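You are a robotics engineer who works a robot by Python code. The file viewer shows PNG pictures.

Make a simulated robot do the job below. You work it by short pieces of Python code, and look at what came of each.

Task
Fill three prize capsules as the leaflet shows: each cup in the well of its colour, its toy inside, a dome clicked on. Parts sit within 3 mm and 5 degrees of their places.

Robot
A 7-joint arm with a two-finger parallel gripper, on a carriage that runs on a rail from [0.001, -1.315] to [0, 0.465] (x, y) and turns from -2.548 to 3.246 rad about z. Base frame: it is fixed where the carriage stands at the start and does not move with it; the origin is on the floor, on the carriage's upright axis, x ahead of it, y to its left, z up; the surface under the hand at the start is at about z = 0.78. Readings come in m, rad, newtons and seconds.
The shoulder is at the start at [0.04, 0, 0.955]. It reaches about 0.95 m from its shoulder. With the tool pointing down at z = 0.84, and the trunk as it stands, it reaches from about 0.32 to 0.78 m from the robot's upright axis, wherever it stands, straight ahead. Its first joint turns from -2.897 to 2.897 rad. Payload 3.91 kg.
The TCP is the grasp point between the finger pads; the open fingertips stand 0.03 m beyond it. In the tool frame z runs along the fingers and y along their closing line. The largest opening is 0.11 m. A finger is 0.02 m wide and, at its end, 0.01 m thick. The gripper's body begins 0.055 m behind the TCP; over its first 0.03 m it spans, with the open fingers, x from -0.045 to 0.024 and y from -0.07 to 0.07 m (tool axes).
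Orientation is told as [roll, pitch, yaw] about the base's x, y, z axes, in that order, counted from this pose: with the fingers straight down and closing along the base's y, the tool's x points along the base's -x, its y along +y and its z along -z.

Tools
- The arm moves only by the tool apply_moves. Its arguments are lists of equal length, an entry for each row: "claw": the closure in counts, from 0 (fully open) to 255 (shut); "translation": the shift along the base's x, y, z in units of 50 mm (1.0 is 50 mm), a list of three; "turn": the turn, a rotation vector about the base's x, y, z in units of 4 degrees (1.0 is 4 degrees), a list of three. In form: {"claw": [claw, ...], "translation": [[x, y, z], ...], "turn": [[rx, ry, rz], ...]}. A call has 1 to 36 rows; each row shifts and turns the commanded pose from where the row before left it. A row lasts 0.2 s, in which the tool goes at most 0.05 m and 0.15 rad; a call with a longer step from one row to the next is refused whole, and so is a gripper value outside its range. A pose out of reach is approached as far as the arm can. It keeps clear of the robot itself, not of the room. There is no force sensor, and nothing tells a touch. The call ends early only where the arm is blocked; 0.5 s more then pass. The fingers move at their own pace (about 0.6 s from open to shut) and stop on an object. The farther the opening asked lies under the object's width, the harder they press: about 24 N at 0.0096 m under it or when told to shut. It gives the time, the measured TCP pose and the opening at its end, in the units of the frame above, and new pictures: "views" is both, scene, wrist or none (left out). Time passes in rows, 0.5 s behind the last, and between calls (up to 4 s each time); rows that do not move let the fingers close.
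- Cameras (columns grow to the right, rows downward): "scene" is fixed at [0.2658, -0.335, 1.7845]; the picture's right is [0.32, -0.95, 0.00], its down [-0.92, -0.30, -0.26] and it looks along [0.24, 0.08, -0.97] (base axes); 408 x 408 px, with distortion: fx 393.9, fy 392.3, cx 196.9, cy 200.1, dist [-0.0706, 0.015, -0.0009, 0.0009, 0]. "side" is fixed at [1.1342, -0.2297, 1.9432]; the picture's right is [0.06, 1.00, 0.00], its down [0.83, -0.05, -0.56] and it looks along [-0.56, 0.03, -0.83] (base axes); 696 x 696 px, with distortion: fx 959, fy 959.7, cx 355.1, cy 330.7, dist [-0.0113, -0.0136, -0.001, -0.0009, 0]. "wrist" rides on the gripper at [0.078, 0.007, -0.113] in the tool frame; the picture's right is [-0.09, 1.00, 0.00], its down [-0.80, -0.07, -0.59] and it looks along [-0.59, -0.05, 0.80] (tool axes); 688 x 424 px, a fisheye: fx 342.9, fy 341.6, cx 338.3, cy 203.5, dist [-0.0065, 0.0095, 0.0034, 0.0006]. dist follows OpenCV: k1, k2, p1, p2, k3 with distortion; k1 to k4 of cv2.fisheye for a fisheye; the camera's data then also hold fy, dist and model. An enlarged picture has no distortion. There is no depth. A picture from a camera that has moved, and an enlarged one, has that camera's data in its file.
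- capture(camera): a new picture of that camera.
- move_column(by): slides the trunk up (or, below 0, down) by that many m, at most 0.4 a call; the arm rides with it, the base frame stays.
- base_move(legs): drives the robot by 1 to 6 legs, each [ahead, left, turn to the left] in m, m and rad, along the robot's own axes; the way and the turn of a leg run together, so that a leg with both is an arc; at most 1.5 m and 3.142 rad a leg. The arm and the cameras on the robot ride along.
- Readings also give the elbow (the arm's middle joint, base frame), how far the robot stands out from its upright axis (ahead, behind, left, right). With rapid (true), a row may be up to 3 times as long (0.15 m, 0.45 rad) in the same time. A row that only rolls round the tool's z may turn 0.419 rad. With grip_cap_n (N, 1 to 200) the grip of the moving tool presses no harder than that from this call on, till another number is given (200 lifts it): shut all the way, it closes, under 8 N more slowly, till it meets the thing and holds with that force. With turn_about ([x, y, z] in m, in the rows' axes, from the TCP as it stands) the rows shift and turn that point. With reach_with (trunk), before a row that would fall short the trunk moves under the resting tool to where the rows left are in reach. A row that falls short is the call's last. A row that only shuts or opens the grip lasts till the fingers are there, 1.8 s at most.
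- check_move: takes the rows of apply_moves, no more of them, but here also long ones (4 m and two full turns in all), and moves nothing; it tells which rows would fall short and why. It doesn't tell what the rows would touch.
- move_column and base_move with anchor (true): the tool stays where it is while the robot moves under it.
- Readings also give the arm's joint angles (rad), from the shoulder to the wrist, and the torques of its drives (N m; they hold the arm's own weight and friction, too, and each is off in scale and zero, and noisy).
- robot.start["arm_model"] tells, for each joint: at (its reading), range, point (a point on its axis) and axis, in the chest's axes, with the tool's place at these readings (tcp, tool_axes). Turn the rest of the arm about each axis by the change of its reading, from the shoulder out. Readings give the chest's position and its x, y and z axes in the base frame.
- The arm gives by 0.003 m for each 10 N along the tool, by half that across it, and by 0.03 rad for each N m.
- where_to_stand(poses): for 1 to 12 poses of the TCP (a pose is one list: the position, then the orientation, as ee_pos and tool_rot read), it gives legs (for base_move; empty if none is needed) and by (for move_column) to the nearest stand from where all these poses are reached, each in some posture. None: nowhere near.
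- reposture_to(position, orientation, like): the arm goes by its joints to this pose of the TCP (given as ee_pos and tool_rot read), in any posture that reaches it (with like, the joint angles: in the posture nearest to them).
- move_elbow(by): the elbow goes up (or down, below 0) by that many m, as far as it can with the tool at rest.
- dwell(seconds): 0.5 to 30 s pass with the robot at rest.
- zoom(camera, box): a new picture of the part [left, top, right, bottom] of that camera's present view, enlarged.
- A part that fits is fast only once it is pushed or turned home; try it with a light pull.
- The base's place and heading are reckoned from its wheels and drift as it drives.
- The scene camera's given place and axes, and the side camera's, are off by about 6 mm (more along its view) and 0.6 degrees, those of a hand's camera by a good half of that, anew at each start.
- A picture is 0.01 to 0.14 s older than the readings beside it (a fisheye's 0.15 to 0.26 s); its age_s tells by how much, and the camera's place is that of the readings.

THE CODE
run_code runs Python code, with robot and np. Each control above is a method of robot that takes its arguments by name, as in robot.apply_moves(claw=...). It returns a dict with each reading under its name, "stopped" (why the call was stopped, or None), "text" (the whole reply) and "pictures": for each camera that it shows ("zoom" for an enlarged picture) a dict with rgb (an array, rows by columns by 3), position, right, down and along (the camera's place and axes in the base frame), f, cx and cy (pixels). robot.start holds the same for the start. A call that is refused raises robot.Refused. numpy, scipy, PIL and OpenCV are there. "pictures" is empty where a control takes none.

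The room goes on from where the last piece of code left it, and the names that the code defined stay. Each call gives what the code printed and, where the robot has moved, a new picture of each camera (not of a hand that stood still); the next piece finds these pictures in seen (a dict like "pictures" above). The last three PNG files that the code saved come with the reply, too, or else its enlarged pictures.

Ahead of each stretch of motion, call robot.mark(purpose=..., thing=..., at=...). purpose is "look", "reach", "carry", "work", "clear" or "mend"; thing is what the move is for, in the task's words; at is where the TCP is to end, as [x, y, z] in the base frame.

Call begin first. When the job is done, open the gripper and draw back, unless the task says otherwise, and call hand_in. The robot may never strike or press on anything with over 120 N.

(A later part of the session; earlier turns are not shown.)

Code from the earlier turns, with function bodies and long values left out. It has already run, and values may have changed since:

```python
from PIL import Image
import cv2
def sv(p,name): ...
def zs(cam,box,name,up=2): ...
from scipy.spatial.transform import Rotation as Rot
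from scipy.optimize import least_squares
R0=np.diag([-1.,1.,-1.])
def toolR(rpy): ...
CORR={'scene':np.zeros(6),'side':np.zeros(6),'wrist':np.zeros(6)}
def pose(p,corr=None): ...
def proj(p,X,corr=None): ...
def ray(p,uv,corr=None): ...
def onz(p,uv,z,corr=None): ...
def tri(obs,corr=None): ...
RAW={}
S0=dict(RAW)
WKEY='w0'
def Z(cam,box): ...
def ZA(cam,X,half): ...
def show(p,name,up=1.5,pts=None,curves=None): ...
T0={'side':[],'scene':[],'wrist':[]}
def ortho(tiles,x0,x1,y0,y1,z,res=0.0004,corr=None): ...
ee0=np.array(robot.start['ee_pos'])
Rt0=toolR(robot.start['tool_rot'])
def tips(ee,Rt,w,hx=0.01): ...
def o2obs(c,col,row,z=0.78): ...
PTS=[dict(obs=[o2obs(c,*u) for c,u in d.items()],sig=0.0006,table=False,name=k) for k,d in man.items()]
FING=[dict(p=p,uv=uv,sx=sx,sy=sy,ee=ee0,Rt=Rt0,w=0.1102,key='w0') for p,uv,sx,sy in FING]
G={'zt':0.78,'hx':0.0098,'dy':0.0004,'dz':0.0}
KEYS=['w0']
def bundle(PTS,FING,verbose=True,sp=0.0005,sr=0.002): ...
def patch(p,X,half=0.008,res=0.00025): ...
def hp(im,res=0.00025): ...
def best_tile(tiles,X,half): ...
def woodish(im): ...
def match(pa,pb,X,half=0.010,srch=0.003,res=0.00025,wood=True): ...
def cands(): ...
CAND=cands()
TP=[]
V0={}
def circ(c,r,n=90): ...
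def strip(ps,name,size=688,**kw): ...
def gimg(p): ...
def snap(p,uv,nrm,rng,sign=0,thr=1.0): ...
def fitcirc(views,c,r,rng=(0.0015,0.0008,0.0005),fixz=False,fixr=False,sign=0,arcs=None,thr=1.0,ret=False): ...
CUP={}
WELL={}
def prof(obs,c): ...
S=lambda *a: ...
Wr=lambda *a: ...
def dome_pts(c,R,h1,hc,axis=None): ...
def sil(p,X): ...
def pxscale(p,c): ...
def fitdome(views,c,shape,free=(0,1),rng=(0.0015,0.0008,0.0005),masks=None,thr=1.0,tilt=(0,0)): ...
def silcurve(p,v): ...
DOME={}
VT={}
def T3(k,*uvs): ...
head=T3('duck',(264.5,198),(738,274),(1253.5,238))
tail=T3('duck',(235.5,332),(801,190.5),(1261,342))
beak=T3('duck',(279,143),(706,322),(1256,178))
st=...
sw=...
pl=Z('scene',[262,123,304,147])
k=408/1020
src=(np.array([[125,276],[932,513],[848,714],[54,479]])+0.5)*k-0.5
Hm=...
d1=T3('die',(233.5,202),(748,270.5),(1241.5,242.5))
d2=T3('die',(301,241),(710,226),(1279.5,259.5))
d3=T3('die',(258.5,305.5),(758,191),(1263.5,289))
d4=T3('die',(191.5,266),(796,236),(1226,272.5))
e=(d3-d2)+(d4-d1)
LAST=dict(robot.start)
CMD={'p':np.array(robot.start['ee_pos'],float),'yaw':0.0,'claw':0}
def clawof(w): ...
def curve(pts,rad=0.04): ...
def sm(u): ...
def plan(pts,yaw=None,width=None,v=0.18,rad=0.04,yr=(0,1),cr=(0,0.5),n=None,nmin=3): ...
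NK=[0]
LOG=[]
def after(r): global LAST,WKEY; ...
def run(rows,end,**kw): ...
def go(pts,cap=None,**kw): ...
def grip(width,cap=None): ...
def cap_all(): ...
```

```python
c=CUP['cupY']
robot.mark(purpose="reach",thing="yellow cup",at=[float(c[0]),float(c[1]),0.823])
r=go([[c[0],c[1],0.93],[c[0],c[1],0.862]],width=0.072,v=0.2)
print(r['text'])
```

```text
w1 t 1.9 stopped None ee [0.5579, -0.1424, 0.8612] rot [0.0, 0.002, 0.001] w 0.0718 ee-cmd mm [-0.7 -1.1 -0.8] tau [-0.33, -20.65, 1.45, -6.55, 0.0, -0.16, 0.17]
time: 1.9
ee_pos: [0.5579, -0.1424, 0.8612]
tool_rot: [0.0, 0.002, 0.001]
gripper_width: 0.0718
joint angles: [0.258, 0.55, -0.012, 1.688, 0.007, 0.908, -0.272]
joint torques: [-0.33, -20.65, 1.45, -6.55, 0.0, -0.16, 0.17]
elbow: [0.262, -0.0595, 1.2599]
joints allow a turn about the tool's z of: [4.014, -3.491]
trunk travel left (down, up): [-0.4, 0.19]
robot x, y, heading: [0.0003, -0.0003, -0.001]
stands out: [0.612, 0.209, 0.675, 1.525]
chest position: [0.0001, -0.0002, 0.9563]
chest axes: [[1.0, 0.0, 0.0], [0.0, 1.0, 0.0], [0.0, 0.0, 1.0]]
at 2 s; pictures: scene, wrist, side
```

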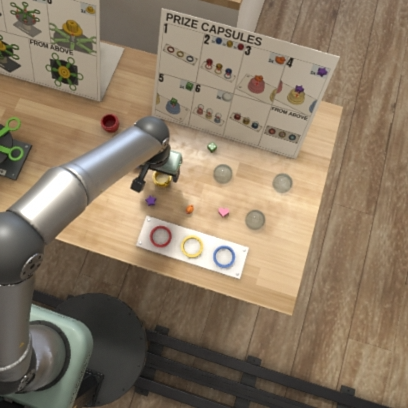

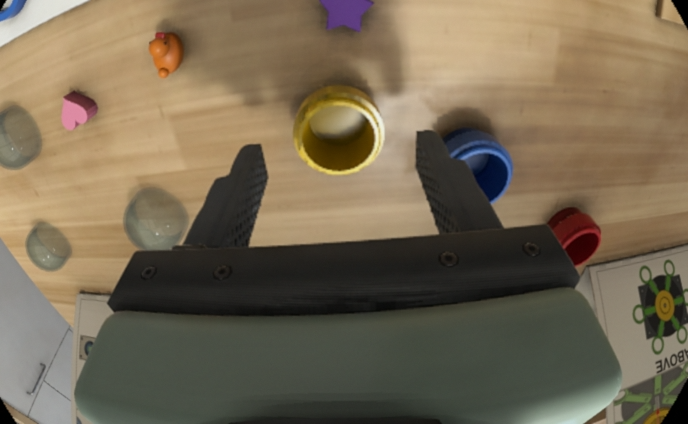

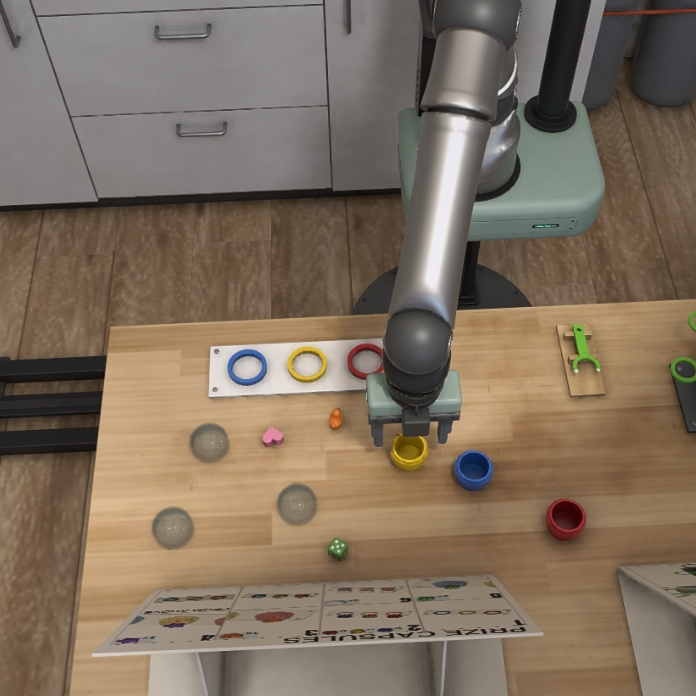

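```python
def wtiles():
    return [Z('wrist',[l,t,min(l+140,688),t+140]) for l in range(40,620,110) for t in (0,105)]
def addview(srch=0.003,maxd=0.30):
    cap_all(); tl=wtiles(); n=0; ds=[]
    if WKEY not in KEYS: KEYS.append(WKEY); CORR[WKEY]=np.zeros(6)
    Cw=pose(RAW['wrist'])[0]
    for X in CAND:
        X=np.r_[X[:2],G['zt']]
        if np.linalg.norm(X[:2]-Cw[:2])>maxd: continue
        pa=best_tile(T0['side'],X,0.013); pb=best_tile(tl,X,0.016)
        if pa is None or pb is None: continue
        m=match(pa,pb,X,srch=srch)
        if m and m[1]>0.8 and m[2]>0.002:
            TP.append(dict(obs=[(pa,proj(pa,X)),(pb,proj(pb,X+np.r_[m[0],0]))],sig=0.0003,table=True,name=WKEY)); n+=1; ds.append(m[0])
    print('matches',n,'mean shift mm',(np.median(ds,axis=0)*1000).round(2) if n else None)
    return tl
def cur():
    ee=np.array(LAST['ee_pos']); Rt=toolR(LAST['tool_rot']); return ee,Rt,LAST['gripper_width']
def truepose(key=None):
    L=[l for l in LOG if l['key']==(key or WKEY)][0]; ee,Rt=L['ee'],toolR(L['rot']); ex=CORR.get(L['key'],np.zeros(6))
    Cw=ee+Rt@np.array([0.078,0.007,-0.113]); Q=Rot.from_rotvec(ex[3:]).as_matrix()
    return Cw+ex[:3]+Q@(ee-Cw),Q@Rt
def tipsnow():
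    ee,Rt=truepose(); w=LAST['gripper_width']
    return np.array([ee+Rt@np.array([sx*G['hx'],sy*(w/2+G['dy']),0.03+G['dz']]) for sy in(-1,1) for sx in (-1,1)])
tl=addview()
bundle(PTS+TP,FING)
tp=tipsnow()
F1={}
for c,h in (('side',30),('wrist',45)):
    for i in (0,1): F1[c,i]=ZA(c,tp[2*i:2*i+2].mean(0),h)
strip([F1['side',0],F1['side',1]],'a.png',pts=tp); strip([F1['wrist',0],F1['wrist',1]],'b.png',pts=tp)
print(RAW['wrist']['position']-(cur()[0]+cur()[1]@np.array([0.078,0.007,-0.113])), S0['wrist']['position']-(ee0+Rt0@np.array([0.078,0.007,-0.113])))
print(cur()[1].T@np.array([RAW['wrist'][k] for k in ('right','down','along')]).T,Rt0.T@np.array([S0['wrist'][k] for k in ('right','down','along')]).T)
```

```text
matches 44 mean shift mm [ 0.99 -0.63]
scene [-2.6 -5.4 -3.5  8.4  3.   9.7] +- [1.6 1.9 2.9 1.8 1.5 2.6]
side [ -0.    3.3  -0.6   0.8 -12.3   0. ] +- [1.8 1.2 3.6 0.9 1.6 2.2]
wrist [-0.1  2.4 -0.8  0.6  1.   0.4] +- [0.4 0.5 0.8 1.6 1.9 2.1]
w0 [ 0.4 -0.1 -0.1  0.  -0.2  0.1] +- [0.4 0.4 0.4 1.4 1.5 1.4]
w1 [-0.4  0.1  0.1  0.2  0.5  0.1] +- [0.4 0.4 0.5 1.4 1.6 1.4]
g [0.7801 0.0097 0.0006 0.0001] [0.001  0.0002 0.0002 0.0007] n 151 med e mm 0.05043631997780893
fing [0.01 0.07 0.08 0.09 0.04 0.02 0.25]
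[-0.00021919  0.00057778  0.00054423] [-0.00049304 -0.000722   -0.0013    ]
[[-0.08979468 -0.8009409  -0.59185742]
 [ 0.9960107  -0.07270216 -0.05269027]
 [-0.00077959 -0.59420307  0.80431789]] [[-0.08989596 -0.800328   -0.592847  ]
 [ 0.9959106  -0.07240036 -0.05329287]
 [-0.0002     -0.5952      0.8036    ]]
at 2 s; pictures: a.png, b.png
```

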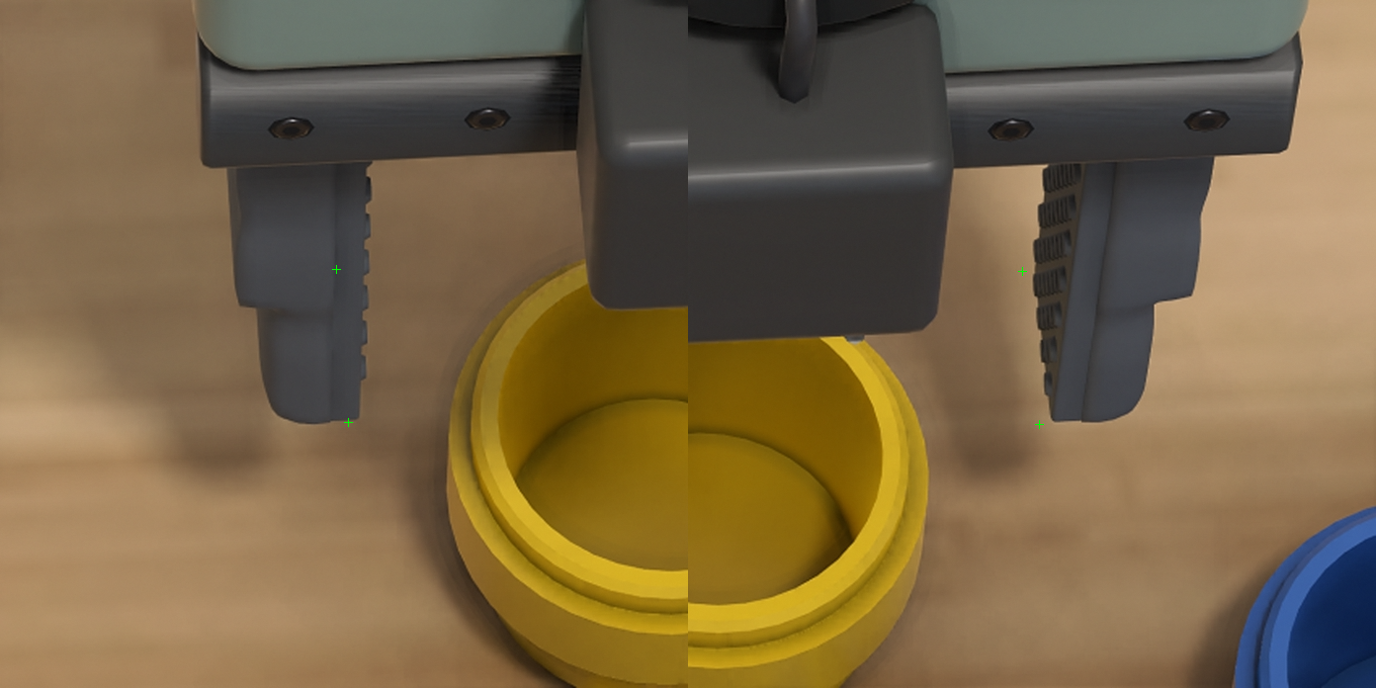

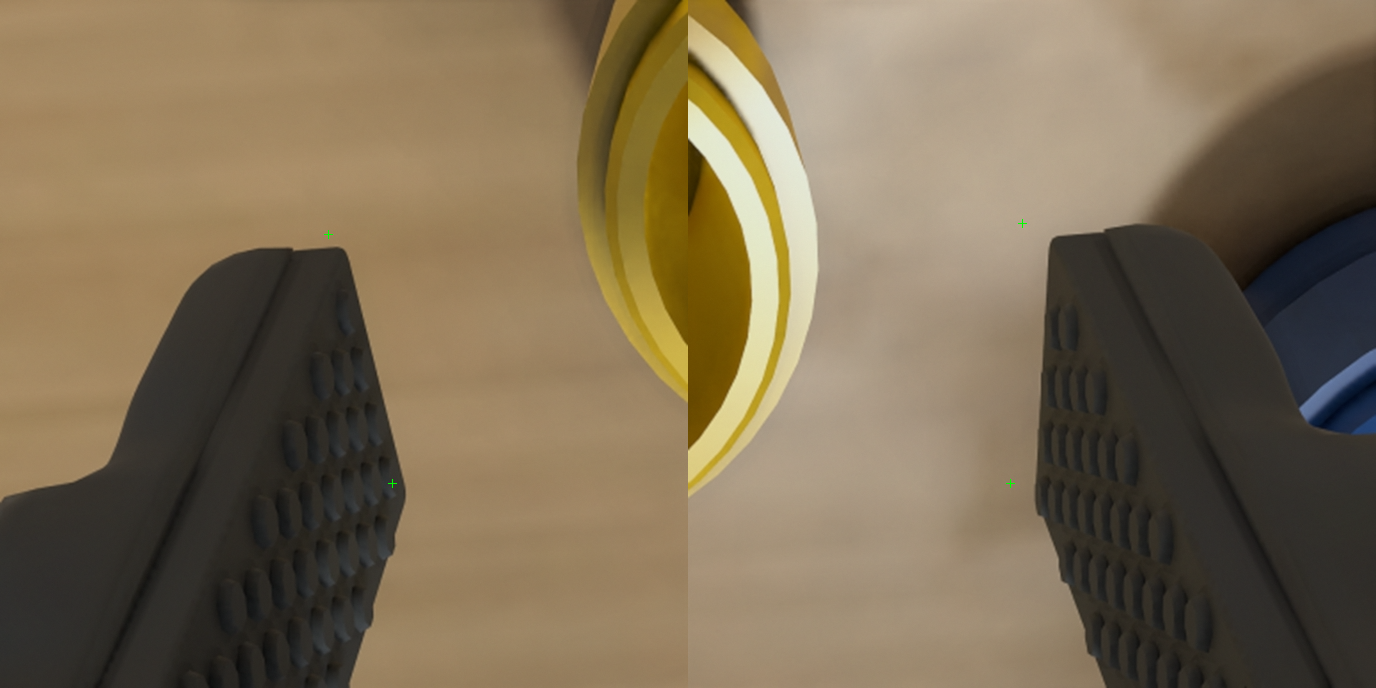

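```python
MOUNT=np.array([0.078,0.007,-0.113])
Rm=np.array([[-0.0898,-0.8006,-0.5924],[0.99596,-0.0726,-0.0530],[-0.0004,-0.5947,0.8040]]); U,_,Vt=np.linalg.svd(Rm); Rm=U@Vt
def nomtool(p):
    R=np.array([p['right'],p['down'],p['along']]).T; U,_,Vt=np.linalg.svd(R); R=U@Vt
    Rt=R@Rm.T; return np.array(p['position'])-Rt@MOUNT,Rt
NOM={'w0':nomtool(S0['wrist']),'w1':nomtool(RAW['wrist'])}
for f in FING: f['ee'],f['Rt']=NOM['w0']
def addf(p,uv,sx,sy): FING.append(dict(p=p,uv=uv,sx=sx,sy=sy,ee=NOM[WKEY][0],Rt=NOM[WKEY][1],w=LAST['gripper_width'],key=WKEY))
k=696/688
addf(F1['side',0],(359*k,419*k),-1,-1); addf(F1['side',1],((1053-688)*k,421*k),-1,1)
addf(F1['wrist',0],(346,246),1,-1); addf(F1['wrist',0],(407,495),-1,-1); addf(F1['wrist',1],(1052-688,236),1,1); addf(F1['wrist',1],(1035-688,497),-1,1)
def cap_all():
    for c in ('wrist','side','scene'):
        RAW[c]=dict(robot.capture(camera=c)['pictures'][c],cam=c)
    RAW['wrist']['key']=WKEY; NOM[WKEY]=nomtool(RAW['wrist'])
def truepose(key=None):
    key=key or WKEY; ee,Rt=NOM[key]; ex=CORR.get(key,np.zeros(6))
    Cw=ee+Rt@MOUNT; Q=Rot.from_rotvec(ex[3:]).as_matrix()
    return Cw+ex[:3]+Q@(ee-Cw),Q@Rt
bundle(PTS+TP,FING)
def report():
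    for l in LOG:
        if l['key'] in KEYS:
            e,R=truepose(l['key']); print(l['key'],'true-cmd',((e-l['cmd']['p'])*1000).round(1),'read-cmd',((l['ee']-l['cmd']['p'])*1000).round(1),'cam-cmd',((NOM[l['key']][0]-l['cmd']['p'])*1000).round(1),'rot',(Rot.from_matrix(R@R0).as_euler('xyz')-[0,0,l['cmd']['yaw']]).round(4))
report(); print(truepose('w0')[0]-ee0)
def refit0():
    for k,vs in (('cupY',('side','scene','wrist')),('cupB',('side','wrist')),('cupR',('side','wrist'))):
        CUP[k]=fitcirc([V0[k,c] for c in vs],CUP[k][:3],CUP[k][3],sign=1)[0]
    for k in ('wB','wY','wR'):
        WELL[k]=fitcirc([V0[k,'side'],V0[k,'scene']],WELL[k][:3],WELL[k][3],arcs=[[(100,260)],None])[0]
    for k in CUP: print(k,CUP[k].round(4))
    for k in WELL: print(k,WELL[k].round(4))
refit0(); print(truepose()[0])
```

```text
scene [-1.8 -4.3 -3.1  8.5  2.8  9.3] +- [1.6 1.8 2.8 1.7 1.4 2.4]
side [ -0.5   3.6   0.1   0.9 -12.6  -0.4] +- [1.7 1.2 3.5 0.8 1.5 2. ]
wrist [-1.   1.4 -0.4  0.6  1.3 -0. ] +- [0.3 0.5 0.7 1.6 1.8 1.9]
w0 [ 0.3 -0.1 -0.1  0.1 -0.4  0.1] +- [0.4 0.4 0.4 1.4 1.5 1.4]
w1 [-0.4  0.1  0.1  0.3  0.7  0.1] +- [0.4 0.4 0.5 1.4 1.6 1.4]
g [0.7791 0.0097 0.0007 0.0001] [0.001  0.0001 0.0002 0.0007] n 151 med e mm 0.05569188394786648
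fing [0.14 0.26 0.05 0.06 0.05 0.08 0.19 0.17 0.21 0.06 0.06 0.18 0.09]
w1 true-cmd [-1.5 -0.3 -0.3] read-cmd [-0.7 -1.1 -0.8] cam-cmd [-1.  -0.4 -0.3] rot [0.0007 0.0033 0.0011]
[-0.00008898 -0.00081948 -0.00132269]
cupY [ 0.5586 -0.1422  0.8118  0.0194]
cupB [ 0.5913 -0.0601  0.8119  0.0194]
cupR [0.6661 0.0484 0.812  0.0194]
wB [ 0.4095 -0.3593  0.7936  0.0279]
wY [ 0.4094 -0.2746  0.7935  0.0279]
wR [ 0.4093 -0.1897  0.7936  0.0279]
[ 0.55717485 -0.14168162  0.86173805]
at 2 s; pictures: none, as the robot has not moved
```

```python
def off(): return CMD['p']-truepose()[0]
OFF=off(); print(OFF)
c=CUP['cupY']
go([np.r_[c[:2],G['zt']+0.012+0.03]+OFF],v=0.08)
grip(0.0,cap=14)
cap_all()
def held_cup(guess,name='a.png'):
    ps=ZA('side',guess,36); pw=ZA('wrist',guess,85)
    v,e,n=fitcirc([ps,pw],guess,0.0194,sign=1,rng=(0.002,0.001,0.0005),fixr=True)
    strip([ps,pw],name,curves=[circ(v[:3],v[3])]); print('rim',v.round(4),e,n); return v,ps,pw
tl=addview(); bundle(PTS+TP,FING,verbose=False); report()
v,ps,pw=held_cup(CUP['cupY'][:3])
e,R=truepose(); print('rim in tool',(R.T@(v[:3]-e)*1000).round(2))
```

```text
[0.00145716 0.0003434  0.00026195]
w2 t 3.1 stopped None ee [0.5618, -0.142, 0.8218] rot [0.0, 0.002, 0.001] w 0.0718 ee-cmd mm [ 1.7 -0.2  0.5] tau [-0.05, -20.41, 1.73, -6.96, 0.04, -0.23, 0.2]
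w3 t 4.3 stopped None ee [0.5619, -0.1419, 0.8215] rot [0.0, 0.002, 0.001] w 0.0489 ee-cmd mm [ 1.8 -0.1  0.2] tau [-0.02, -20.92, 1.63, -6.55, 0.01, -0.1, 0.1]
matches 35 mean shift mm [1.24 0.15]
w1 true-cmd [-1.1 -0.3 -0.1] read-cmd [-0.7 -1.1 -0.8] cam-cmd [-1.  -0.4 -0.3] rot [0.0003 0.0029 0.0013]
w3 true-cmd [ 1.2 -0.6 -0.3] read-cmd [ 1.8 -0.1  0.2] cam-cmd [ 2.  -0.4 -0.1] rot [-0.0002  0.0034  0.0013]
rim [ 0.5592 -0.1425  0.8123  0.0194] 0.03301415788303265 180
rim in tool [ 2.03 -0.04  8.72]
at 4 s; pictures: scene, wrist, side, a.png
```

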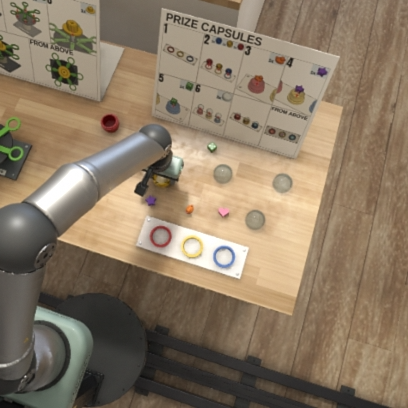

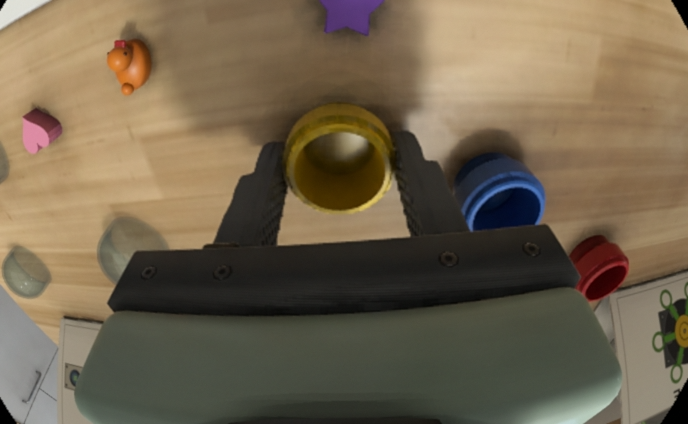

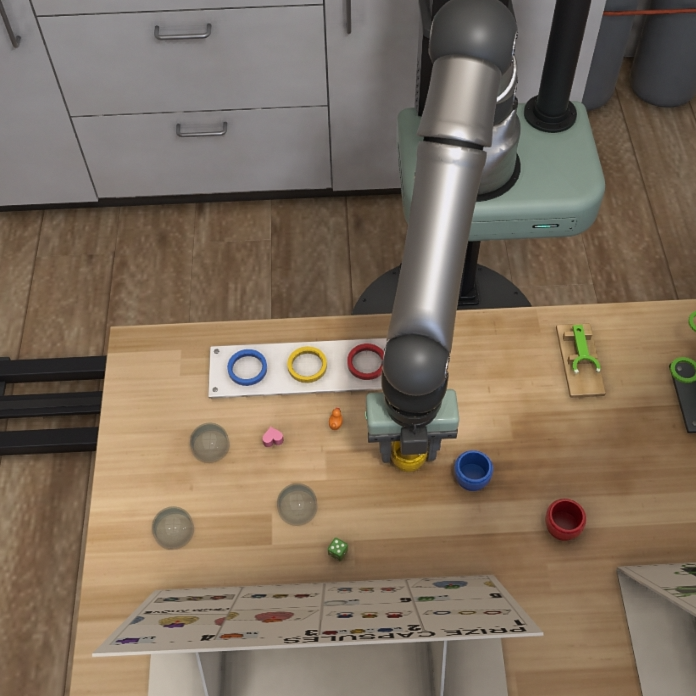

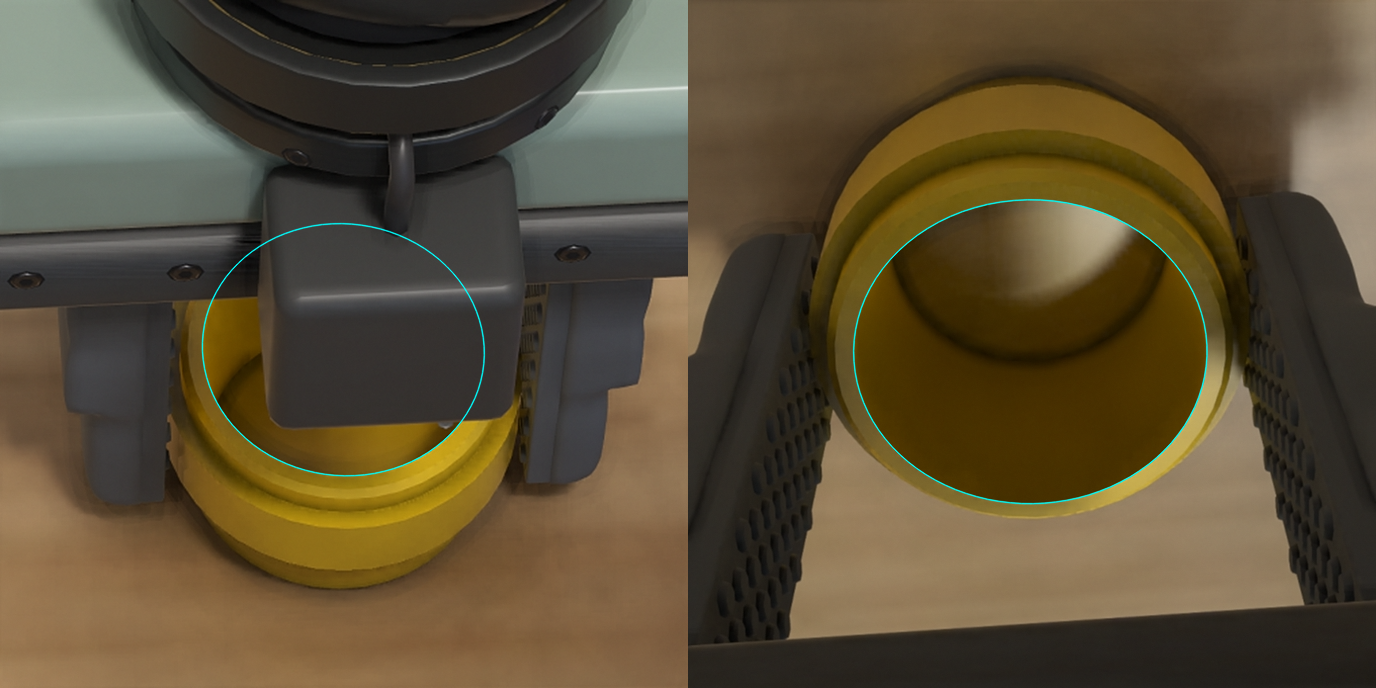

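```python
HELD=R.T@(v[:3]-e)
refit0()
w=WELL['wY']; tgt=np.array([w[0]+HELD[0],w[1]-HELD[1],0.842])
robot.mark(purpose="carry",thing="yellow cup",at=[float(tgt[0]),float(tgt[1]),0.827])
p0=CMD['p'].copy()
go([[p0[0],p0[1],0.885],[tgt[0],tgt[1],0.885],tgt],v=0.2,rad=0.035)
tl=addview(); bundle(PTS+TP,FING); report()
e,R=truepose()
v,ps,pw=held_cup(e+R@HELD); print('rim in tool',(R.T@(v[:3]-e)*1000).round(2)); refit0()
```

```text
cupY [ 0.5591 -0.1421  0.812   0.0194]
cupB [ 0.5917 -0.0601  0.8121  0.0194]
cupR [0.6664 0.0484 0.8123 0.0194]
wB [ 0.4101 -0.3592  0.7938  0.0279]
wY [ 0.41   -0.2745  0.7937  0.0279]
wR [ 0.4098 -0.1897  0.7938  0.0279]
w4 t 6.6 stopped None ee [0.4128, -0.2755, 0.8417] rot [0.0, 0.002, 0.001] w 0.0489 ee-cmd mm [ 0.8 -1.1 -0.3] tau [0.23, -17.12, 1.4, -5.76, 0.01, -0.09, 0.2]
matches 12 mean shift mm [-1.89  0.44]
scene [-1.8 -4.3 -4.3  8.6  3.   9.7] +- [1.5 1.7 2.3 1.7 1.4 2. ]
side [ -0.9   3.6  -1.7   0.9 -12.3   0. ] +- [1.5 1.1 2.8 0.8 1.3 1.7]
wrist [-1.   1.4 -0.6  0.3  1.4  0.3] +- [0.3 0.5 0.7 1.3 1.5 1.7]
w0 [ 0.5 -0.   0.1 -0.2 -0.4 -0.2] +- [0.4 0.3 0.4 1.1 1.3 1.1]
w1 [-0.1  0.1  0.   0.1  0.7 -0.2] +- [0.4 0.3 0.3 1.1 1.4 1.1]
w3 [-0.9 -0.3 -0.4  1.1  1.  -0.9] +- [0.4 0.3 0.4 1.2 1.5 1.1]
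w4 [ 0.3  0.1  0.2 -0.5 -1.   1.4] +- [0.5 0.4 0.4 1.6 1.7 1.6]
g [0.7789 0.0098 0.0008 0.0001] [0.0008 0.0001 0.0002 0.0007] n 198 med e mm 0.053125764510805445
fing [0.13 0.24 0.05 0.04 0.06 0.07 0.2  0.16 0.21 0.07 0.07 0.17 0.1 ]
w1 true-cmd [-1.2 -0.3 -0.3] read-cmd [-0.7 -1.1 -0.8] cam-cmd [-1.  -0.4 -0.3] rot [0.0005 0.0033 0.0009]
w3 true-cmd [ 1.  -0.6 -0.6] read-cmd [ 1.8 -0.1  0.2] cam-cmd [ 2.  -0.4 -0.1] rot [-0.      0.0037  0.0008]
w4 true-cmd [ 0.1 -0.7  0.3] read-cmd [ 0.8 -1.1 -0.3] cam-cmd [-0.3 -0.9 -0. ] rot [0.0002 0.0003 0.003 ]
rim [ 0.4103 -0.2751  0.8333  0.0194] 0.0795186513101176 188
rim in tool [1.75 0.03 8.98]
cupY [ 0.5589 -0.1422  0.8117  0.0194]
cupB [ 0.5916 -0.06    0.8118  0.0194]
cupR [0.6666 0.0486 0.812  0.0194]
wB [ 0.4095 -0.3596  0.7935  0.0279]
wY [ 0.4094 -0.2747  0.7934  0.028 ]
wR [ 0.4094 -0.1897  0.7934  0.028 ]
at 7 s; pictures: scene, wrist, side, a.png
```

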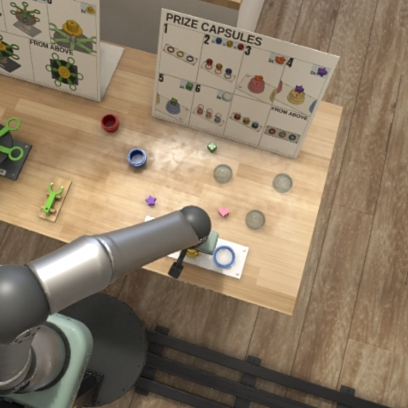

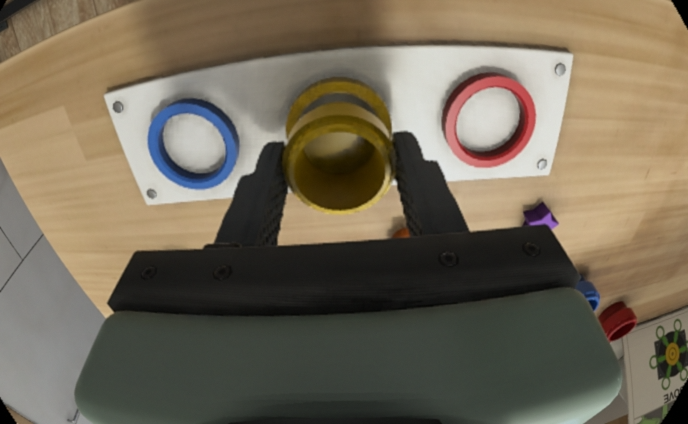

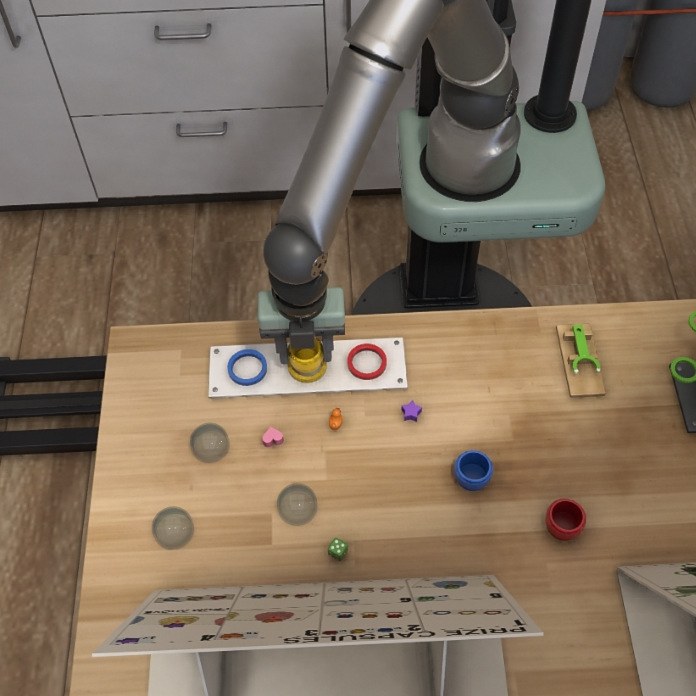

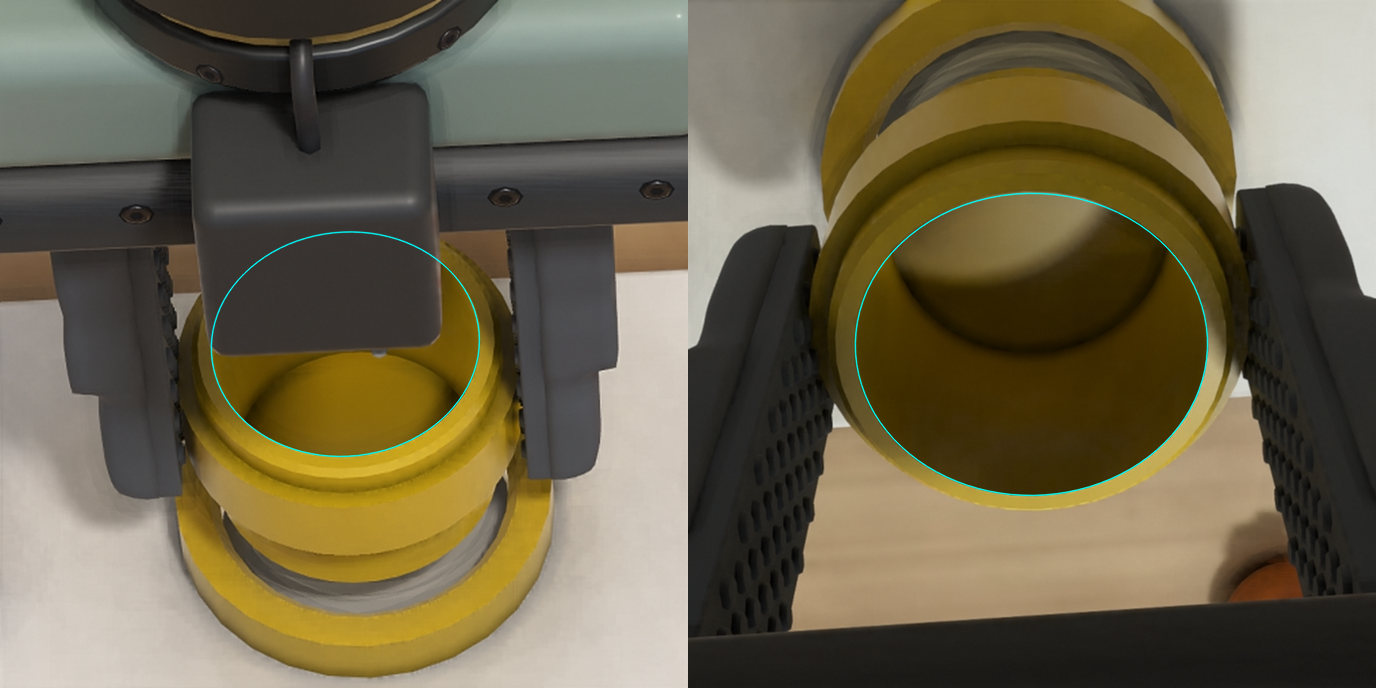

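```python
for k in ('domeA','domeB','domeC'):
    DOME[k]=fitdome([V0[k,c] for c in ('side','scene','wrist')],np.r_[DOME[k][:2],G['zt']],DOME[k][3:6],free=(0,1,3,4,5),rng=(0.003,0.002,0.001,0.0005))[0]; print(k,DOME[k].round(4))
def edge_pts(p,c,r,arcs,rg,sign=0,thr=1.0):
    tt=np.concatenate([np.radians(np.arange(a,b,3.)) for a,b in arcs])
    u=np.stack([np.cos(tt),np.sin(tt),0*tt],-1); X=np.array(c)+r*u
    uv=proj(p,X); tg=proj(p,X+1e-4*np.stack([-np.sin(tt),np.cos(tt),0*tt],-1))-uv
    n=np.stack([tg[:,1],-tg[:,0]],-1); n/=np.linalg.norm(n,axis=1,keepdims=True)
    n*=np.sign(((proj(p,X+1e-4*u)-uv)*n).sum(1))[:,None]
    e,ok=snap(p,uv,n,max(2,rg*np.linalg.norm(tg,axis=1).max()/1e-4),sign,thr); return e[ok]
def inview(X,m=10):
    uv=proj(RAW['wrist'],X); return m<uv[0]<688-m and m<uv[1]<235
def locate(circles=(),verbose=True,wood=True):
    """hand pose from the wrist camera on the frozen map; circles: (c,r,kind)"""
    cap_all(); CORR[WKEY]=np.zeros(6); tl=wtiles() if wood else []
    cz=[]
    for c,r,kind in circles:
        if inview(c):
            h=int(np.clip(1.5*r*pxscale(RAW['wrist'],c),20,110)); cz.append((ZA('wrist',c,h),np.array(c),r,kind))
    for it,rg in enumerate((0.002,0.001,0.0005)):
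        Cw=pose(RAW['wrist'])[0]
        if it<2:
            M=[]
            for X in (CAND if wood else []):
                X=np.r_[X[:2],G['zt']]
                if np.linalg.norm(X[:2]-Cw[:2])>0.3: continue
                pa=best_tile(T0['side'],X,0.013); pb=best_tile(tl,X,0.016)
                if pa is None or pb is None: continue
                m=match(pa,pb,X,srch=0.004 if it==0 else 0.002)
                if m and m[1]>0.8 and m[2]>0.002:
                    C,d=ray(pb,proj(pb,X+np.r_[m[0],0])); M.append((X,pose(pb)[1].T@d))
        E=[]
        for p,c,r,kind in cz:
            a=np.degrees(np.arctan2(*(c-Cw)[[1,0]]))
            e=edge_pts(p,c,r,[(a-100,a+100)] if kind=='out' else [(0,360)],rg,0 if kind=='out' else 1,2.0)
            if len(e): E.append((ray(p,e)[1]@pose(p)[1],c,r))
        def res(x):
            C,R=pose(RAW['wrist'],{'wrist':CORR['wrist'],WKEY:x}); out=[]
            if M:
                Xs=np.array([m[0] for m in M]); d=np.array([m[1] for m in M])@R.T
                out.append(np.cross(Xs-C,d).ravel()/0.00012)
            for dc,c,r in E:
                d=dc@R.T; X=C+d*((c[2]-C[2])/d[:,2])[:,None]; out.append((np.hypot(X[:,0]-c[0],X[:,1]-c[1])-r)/0.0002)
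            return np.concatenate(out+[x[:3]/0.001,x[3:]/0.003])
        s=least_squares(res,CORR[WKEY],loss='cauchy',f_scale=2.0,x_scale=0.001); CORR[WKEY]=s.x
    e,R=truepose()
    if verbose: print('locate',WKEY,'wood',len(M),'edges',[len(q[0]) for q in E],'med',np.median(np.abs(s.fun)).round(2),'true',e.round(4),'true-cmd',((e-CMD['p'])*1000).round(1),'rot',(Rot.from_matrix(R@R0).as_euler('xyz')-[0,0,CMD['yaw']]).round(4),'corr',(s.x*1000).round(1))
    return e,R
def wells(*ks): return [(WELL[k][:3],WELL[k][3],'out') for k in ks]
e,R=locate(wells('wB','wR'))
v,ps,pw=held_cup(e+R@HELD); print('rim in tool',(R.T@(v[:3]-e)*1000).round(2))
pw2=ZA('wrist',WELL['wY'][:3],70)
print('well Y now',fitcirc([pw2,ps],WELL['wY'][:3],WELL['wY'][3],arcs=[[(110,250)],[(-70,70)]],fixr=True,fixz=True))
strip([ps,pw2],'a.png',curves=[circ(WELL['wY'][:3],WELL['wY'][3]),circ(v[:3]-[0,0,0.0328],0.0204)])
```

```text
domeA [ 0.5263 -0.4091  0.7789  0.026   0.0132  0.0217  0.      0.    ]
domeB [ 0.6222 -0.2923  0.7789  0.026   0.0133  0.0218  0.      0.    ]
domeC [ 0.6461 -0.4518  0.7789  0.0259  0.0136  0.0213  0.      0.    ]
locate w4 wood 18 edges [67, 67] med 0.37 true [ 0.412  -0.2747  0.8429] true-cmd [-0.  -0.3  0.9] rot [ 0.0024 -0.0022  0.0014] corr [-0.1  0.4  0.6  1.7 -3.5 -0.2]
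rim [ 0.4105 -0.2748  0.8336  0.0194] 0.0892592118091895 189
rim in tool [ 1.5  -0.13  9.26]
well Y now (array([ 0.40940784, -0.27455042,  0.79337009,  0.02795251]), np.float64(0.09541610576874193), 96)
at 7 s; pictures: a.png
```

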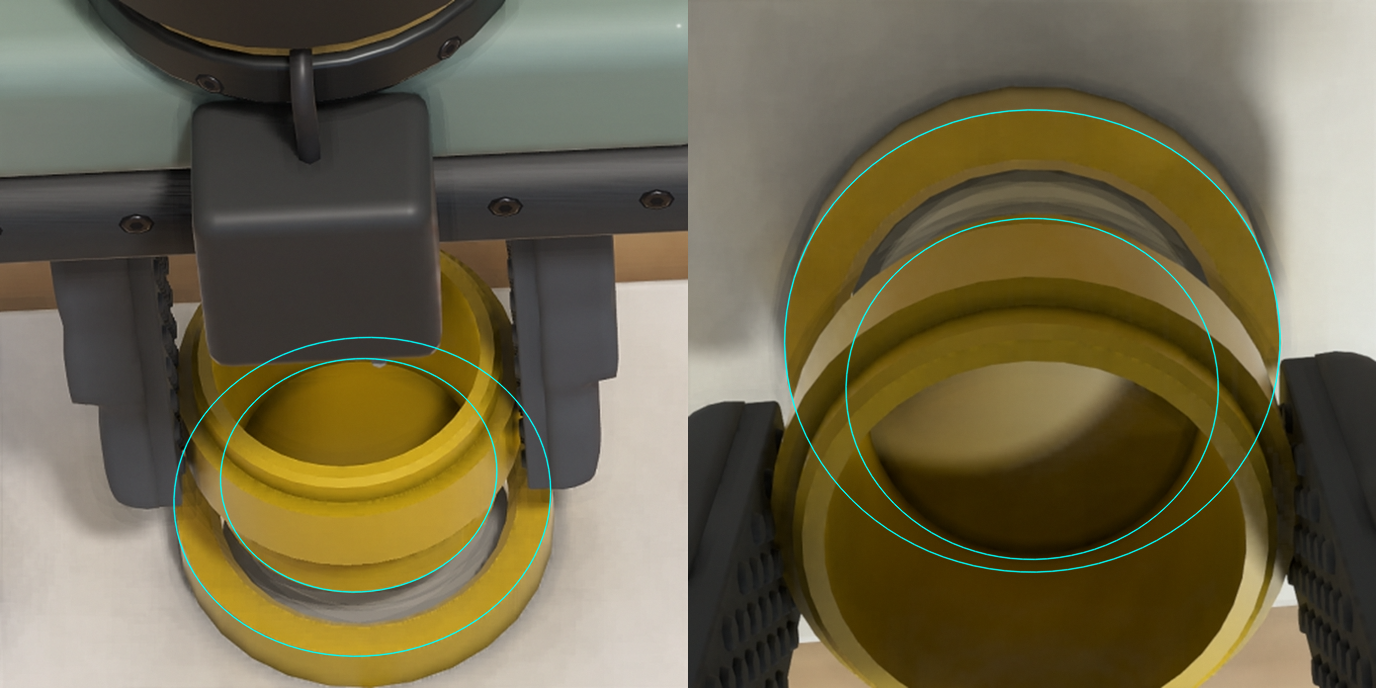

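```python
p0=CMD['p'].copy()
go([p0+[-0.0010,0.0002,-0.004],p0+[-0.0010,0.0002,-0.0175]],v=0.03,rad=0.003)
e,R=locate(wells('wB','wR'))
v,ps,pw=held_cup(e+R@HELD); print('rim in tool',(R.T@(v[:3]-e)*1000).round(2),'foot above table',(v[2]-0.0328-G['zt'])*1000)
```

```text
w5 t 7.6 stopped None ee [0.4116, -0.2773, 0.8272] rot [0.0, 0.0, 0.001] w 0.0491 ee-cmd mm [ 0.6 -3.1  2.7] tau [0.7, -12.98, 1.02, -4.27, -0.22, -0.14, 0.15]
locate w5 wood 14 edges [67, 67] med 0.34 true [ 0.4114 -0.2753  0.827 ] true-cmd [ 0.4 -1.   2.5] rot [-0.0001 -0.0039  0.0011] corr [-1.2  0.6 -0.5  0.1 -5.4  0.1]
rim [ 0.4097 -0.2753  0.818   0.0195] 0.050082578319472076 179
rim in tool [ 1.75 -0.    9.04] foot above table 6.238534080906688
at 8 s; pictures: scene, wrist, side, a.png
```

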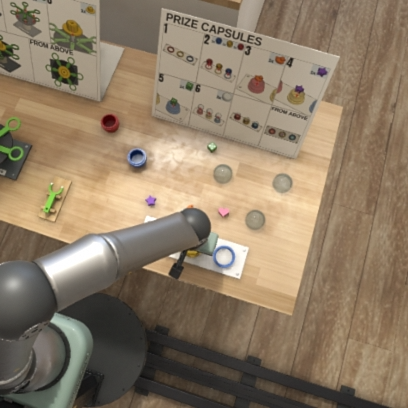

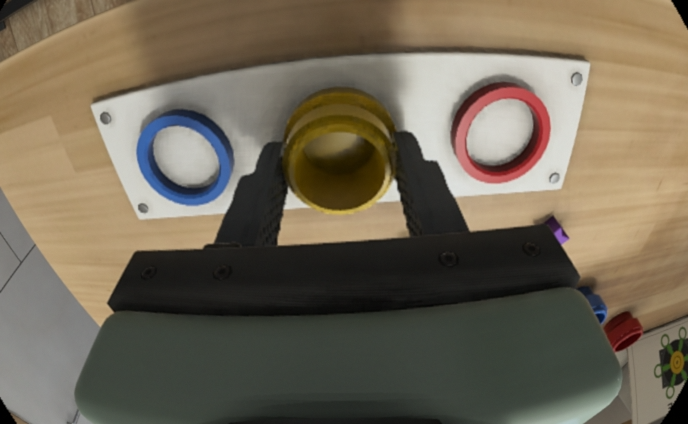

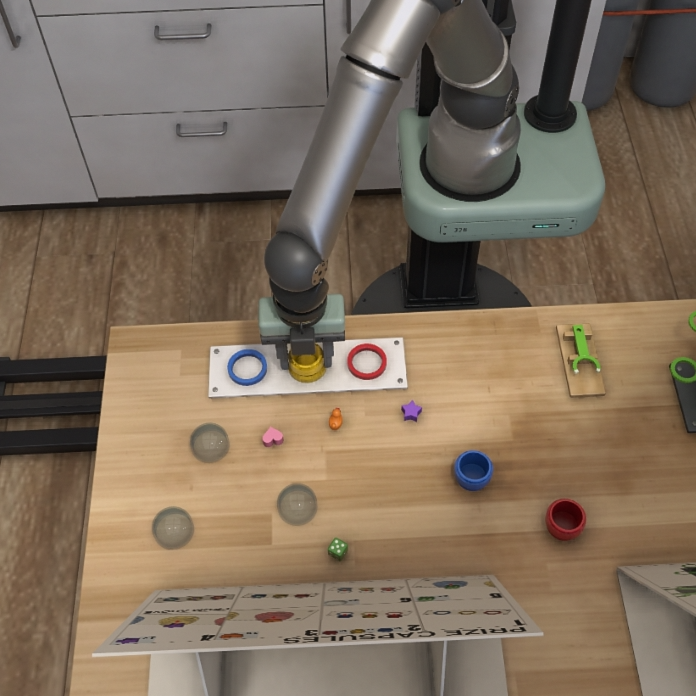

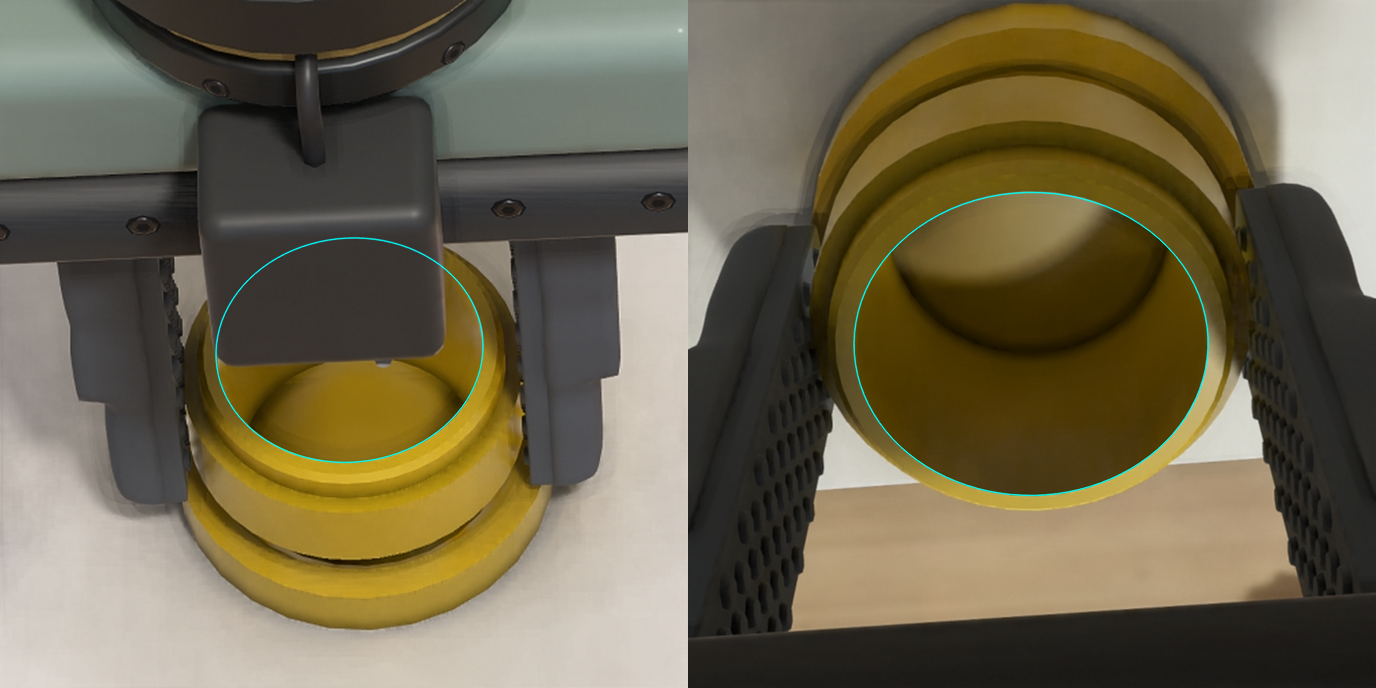

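```python
def release(width,up,wait=2,v=0.12):
    c=clawof(width); rows,end=plan([CMD['p']+[0,0,up]],v=v)
    rows=dict(claw=[c]*(wait+len(rows['claw'])),translation=[[0,0,0]]*wait+rows['translation'],turn=[[0,0,0]]*wait+rows['turn']); end['claw']=c
    return run(rows,end)
robot.mark(purpose="clear",thing="yellow cup",at=[float(x) for x in CMD['p']+[0,0,0.035]])
release(0.070,0.035)
c=CUP['cupB']; tg=np.array([c[0]-0.0005,c[1]+0.0004,G['zt']+0.042])
robot.mark(purpose="reach",thing="blue cup",at=[float(x) for x in tg])
p0=CMD['p'].copy()
go([[p0[0],p0[1],0.89],[tg[0],tg[1],0.89],tg],v=0.22,rad=0.03)
e,R=locate([(CUP['cupR'][:3],CUP['cupR'][3],'in')])
v,ps,pw=held_cup(CUP['cupB'][:3]); print('rim in tool',(R.T@(v[:3]-e)*1000).round(2))
```

```text
w6 t 9.2 stopped None ee [0.4108, -0.2772, 0.8589] rot [0.0, 0.0, 0.001] w 0.0698 ee-cmd mm [-0.2 -3.  -0.6] tau [0.47, -16.16, 1.29, -6.45, 0.03, -0.02, 0.11]
w7 t 11.8 stopped None ee [0.5929, -0.0606, 0.8198] rot [0.0, 0.002, 0.001] w 0.0698 ee-cmd mm [ 1.8 -1.  -1.1] tau [0.46, -22.05, 1.93, -6.31, 0.04, -0.17, 0.1]
locate w7 wood 28 edges [] med 0.25 true [ 0.592  -0.0607  0.8208] true-cmd [ 0.8 -1.  -0.2] rot [-0.0007  0.0021  0.0001] corr [ 0.1 -0.3  0.8  0.7 -0.1 -0.4]
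rim [ 0.5917 -0.06    0.8119  0.0194] 0.04402742157450304 183
rim in tool [0.25 0.68 8.89]
at 12 s; pictures: scene, wrist, side, a.png
```

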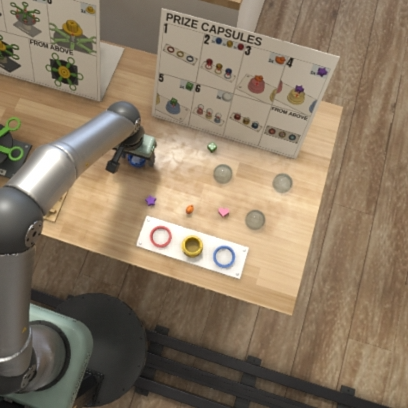

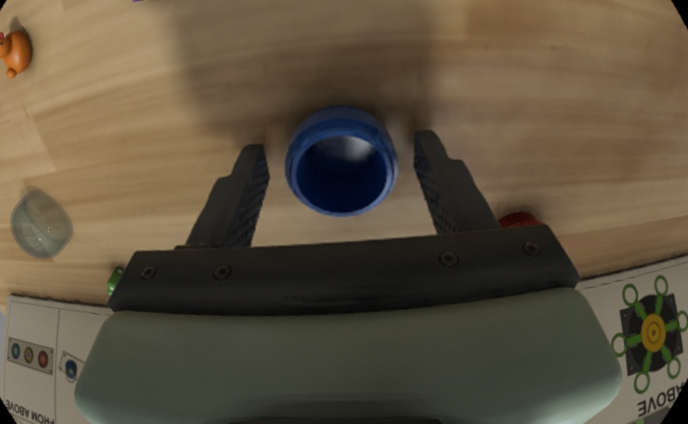

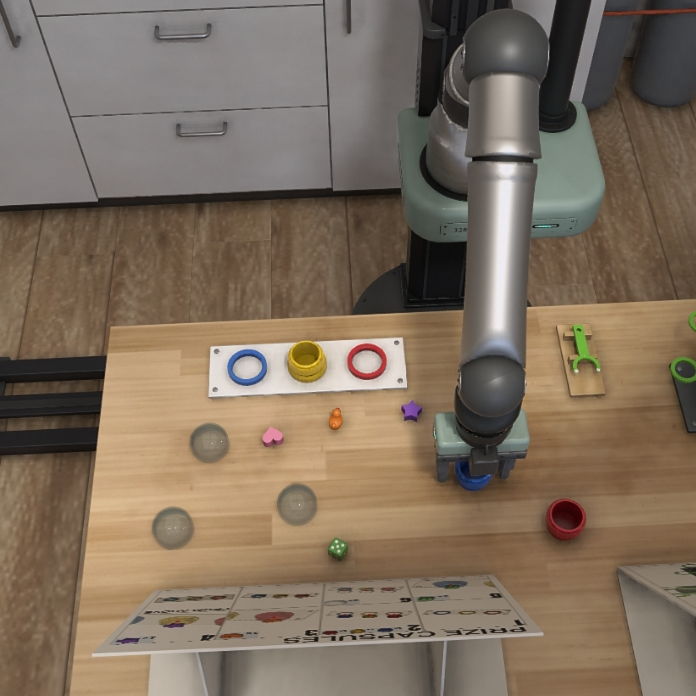

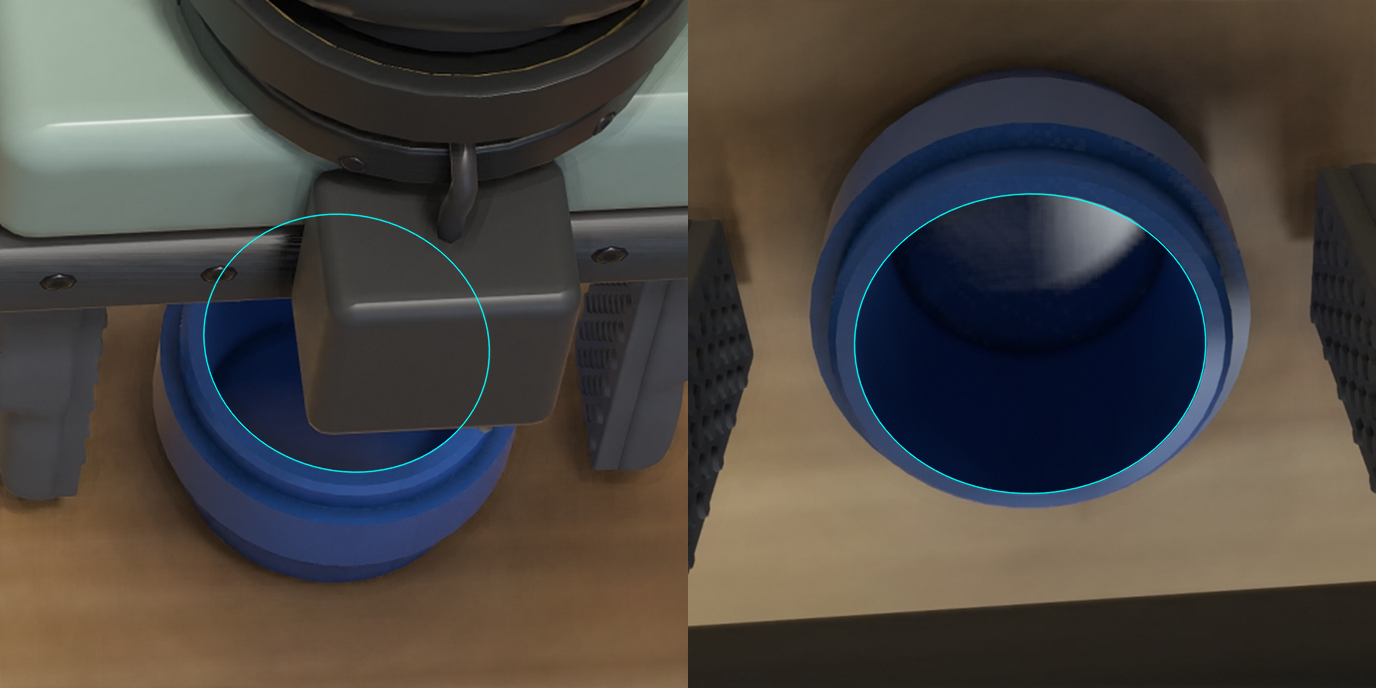

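```python
HELD=R.T@(v[:3]-e); HELD[1]=0
grip(0.0,cap=14)
w=WELL['wB']; tgt=np.array([w[0]+HELD[0],w[1]+0.0005,0.841])
robot.mark(purpose="carry",thing="blue cup",at=[float(tgt[0]),float(tgt[1]),0.827])
p0=CMD['p'].copy()
go([[p0[0],p0[1],0.888],[tgt[0],tgt[1],0.888],tgt],v=0.22,rad=0.035)
e,R=locate(wells('wR')+[(WELL['wB'][:3],WELL['wB'][3],'out')][:0])
v,ps,pw=held_cup(e+R@HELD); print('rim in tool',(R.T@(v[:3]-e)*1000).round(2),'foot above table',(v[2]-0.0328-G['zt'])*1000)
pw2=ZA('wrist',w[:3],70)
wn=fitcirc([pw2,ps],w[:3],w[3],arcs=[[(110,250)],[(-70,70)]],fixr=True,fixz=True); print('well now',wn,'cup-well mm',((v[:2]-w[:2])*1000).round(2),((v[:2]-wn[0][:2])*1000).round(2))
strip([ps,pw2],'b.png',curves=[circ(w[:3],w[3]),circ(v[:3]-[0,0,0.0328],0.0204)])
```

```text
w8 t 12.7 stopped None ee [0.5921, -0.0623, 0.8204] rot [0.0, 0.0, 0.001] w 0.0493 ee-cmd mm [ 1.  -2.7 -0.5] tau [0.24, -21.52, 1.84, -6.82, 0.02, -0.06, 0.16]
w9 t 15.9 stopped None ee [0.411, -0.3598, 0.8381] rot [0.0, 0.0, 0.001] w 0.0493 ee-cmd mm [ 1.3 -0.7 -2.9] tau [0.28, -19.67, 0.98, -6.02, 0.04, -0.11, 0.14]
locate w9 wood 11 edges [67] med 0.24 true [ 0.41   -0.3599  0.8389] true-cmd [ 0.2 -0.8 -2.1] rot [-0.0003  0.0012  0.0012] corr [-0.6 -0.2 -0.  -0.4  1.2 -1. ]
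rim [ 0.4099 -0.3599  0.8316  0.0194] 0.045633516942766156 182
rim in tool [0.01 0.03 7.3 ] foot above table 19.831824899905648
well now (array([ 0.4095344 , -0.35968146,  0.79345982,  0.02793168]), np.float64(0.1516480537344742), 96) cup-well mm [ 0.45 -0.3 ] [ 0.41 -0.18]
at 16 s; pictures: scene, wrist, side, a.png, b.png
```

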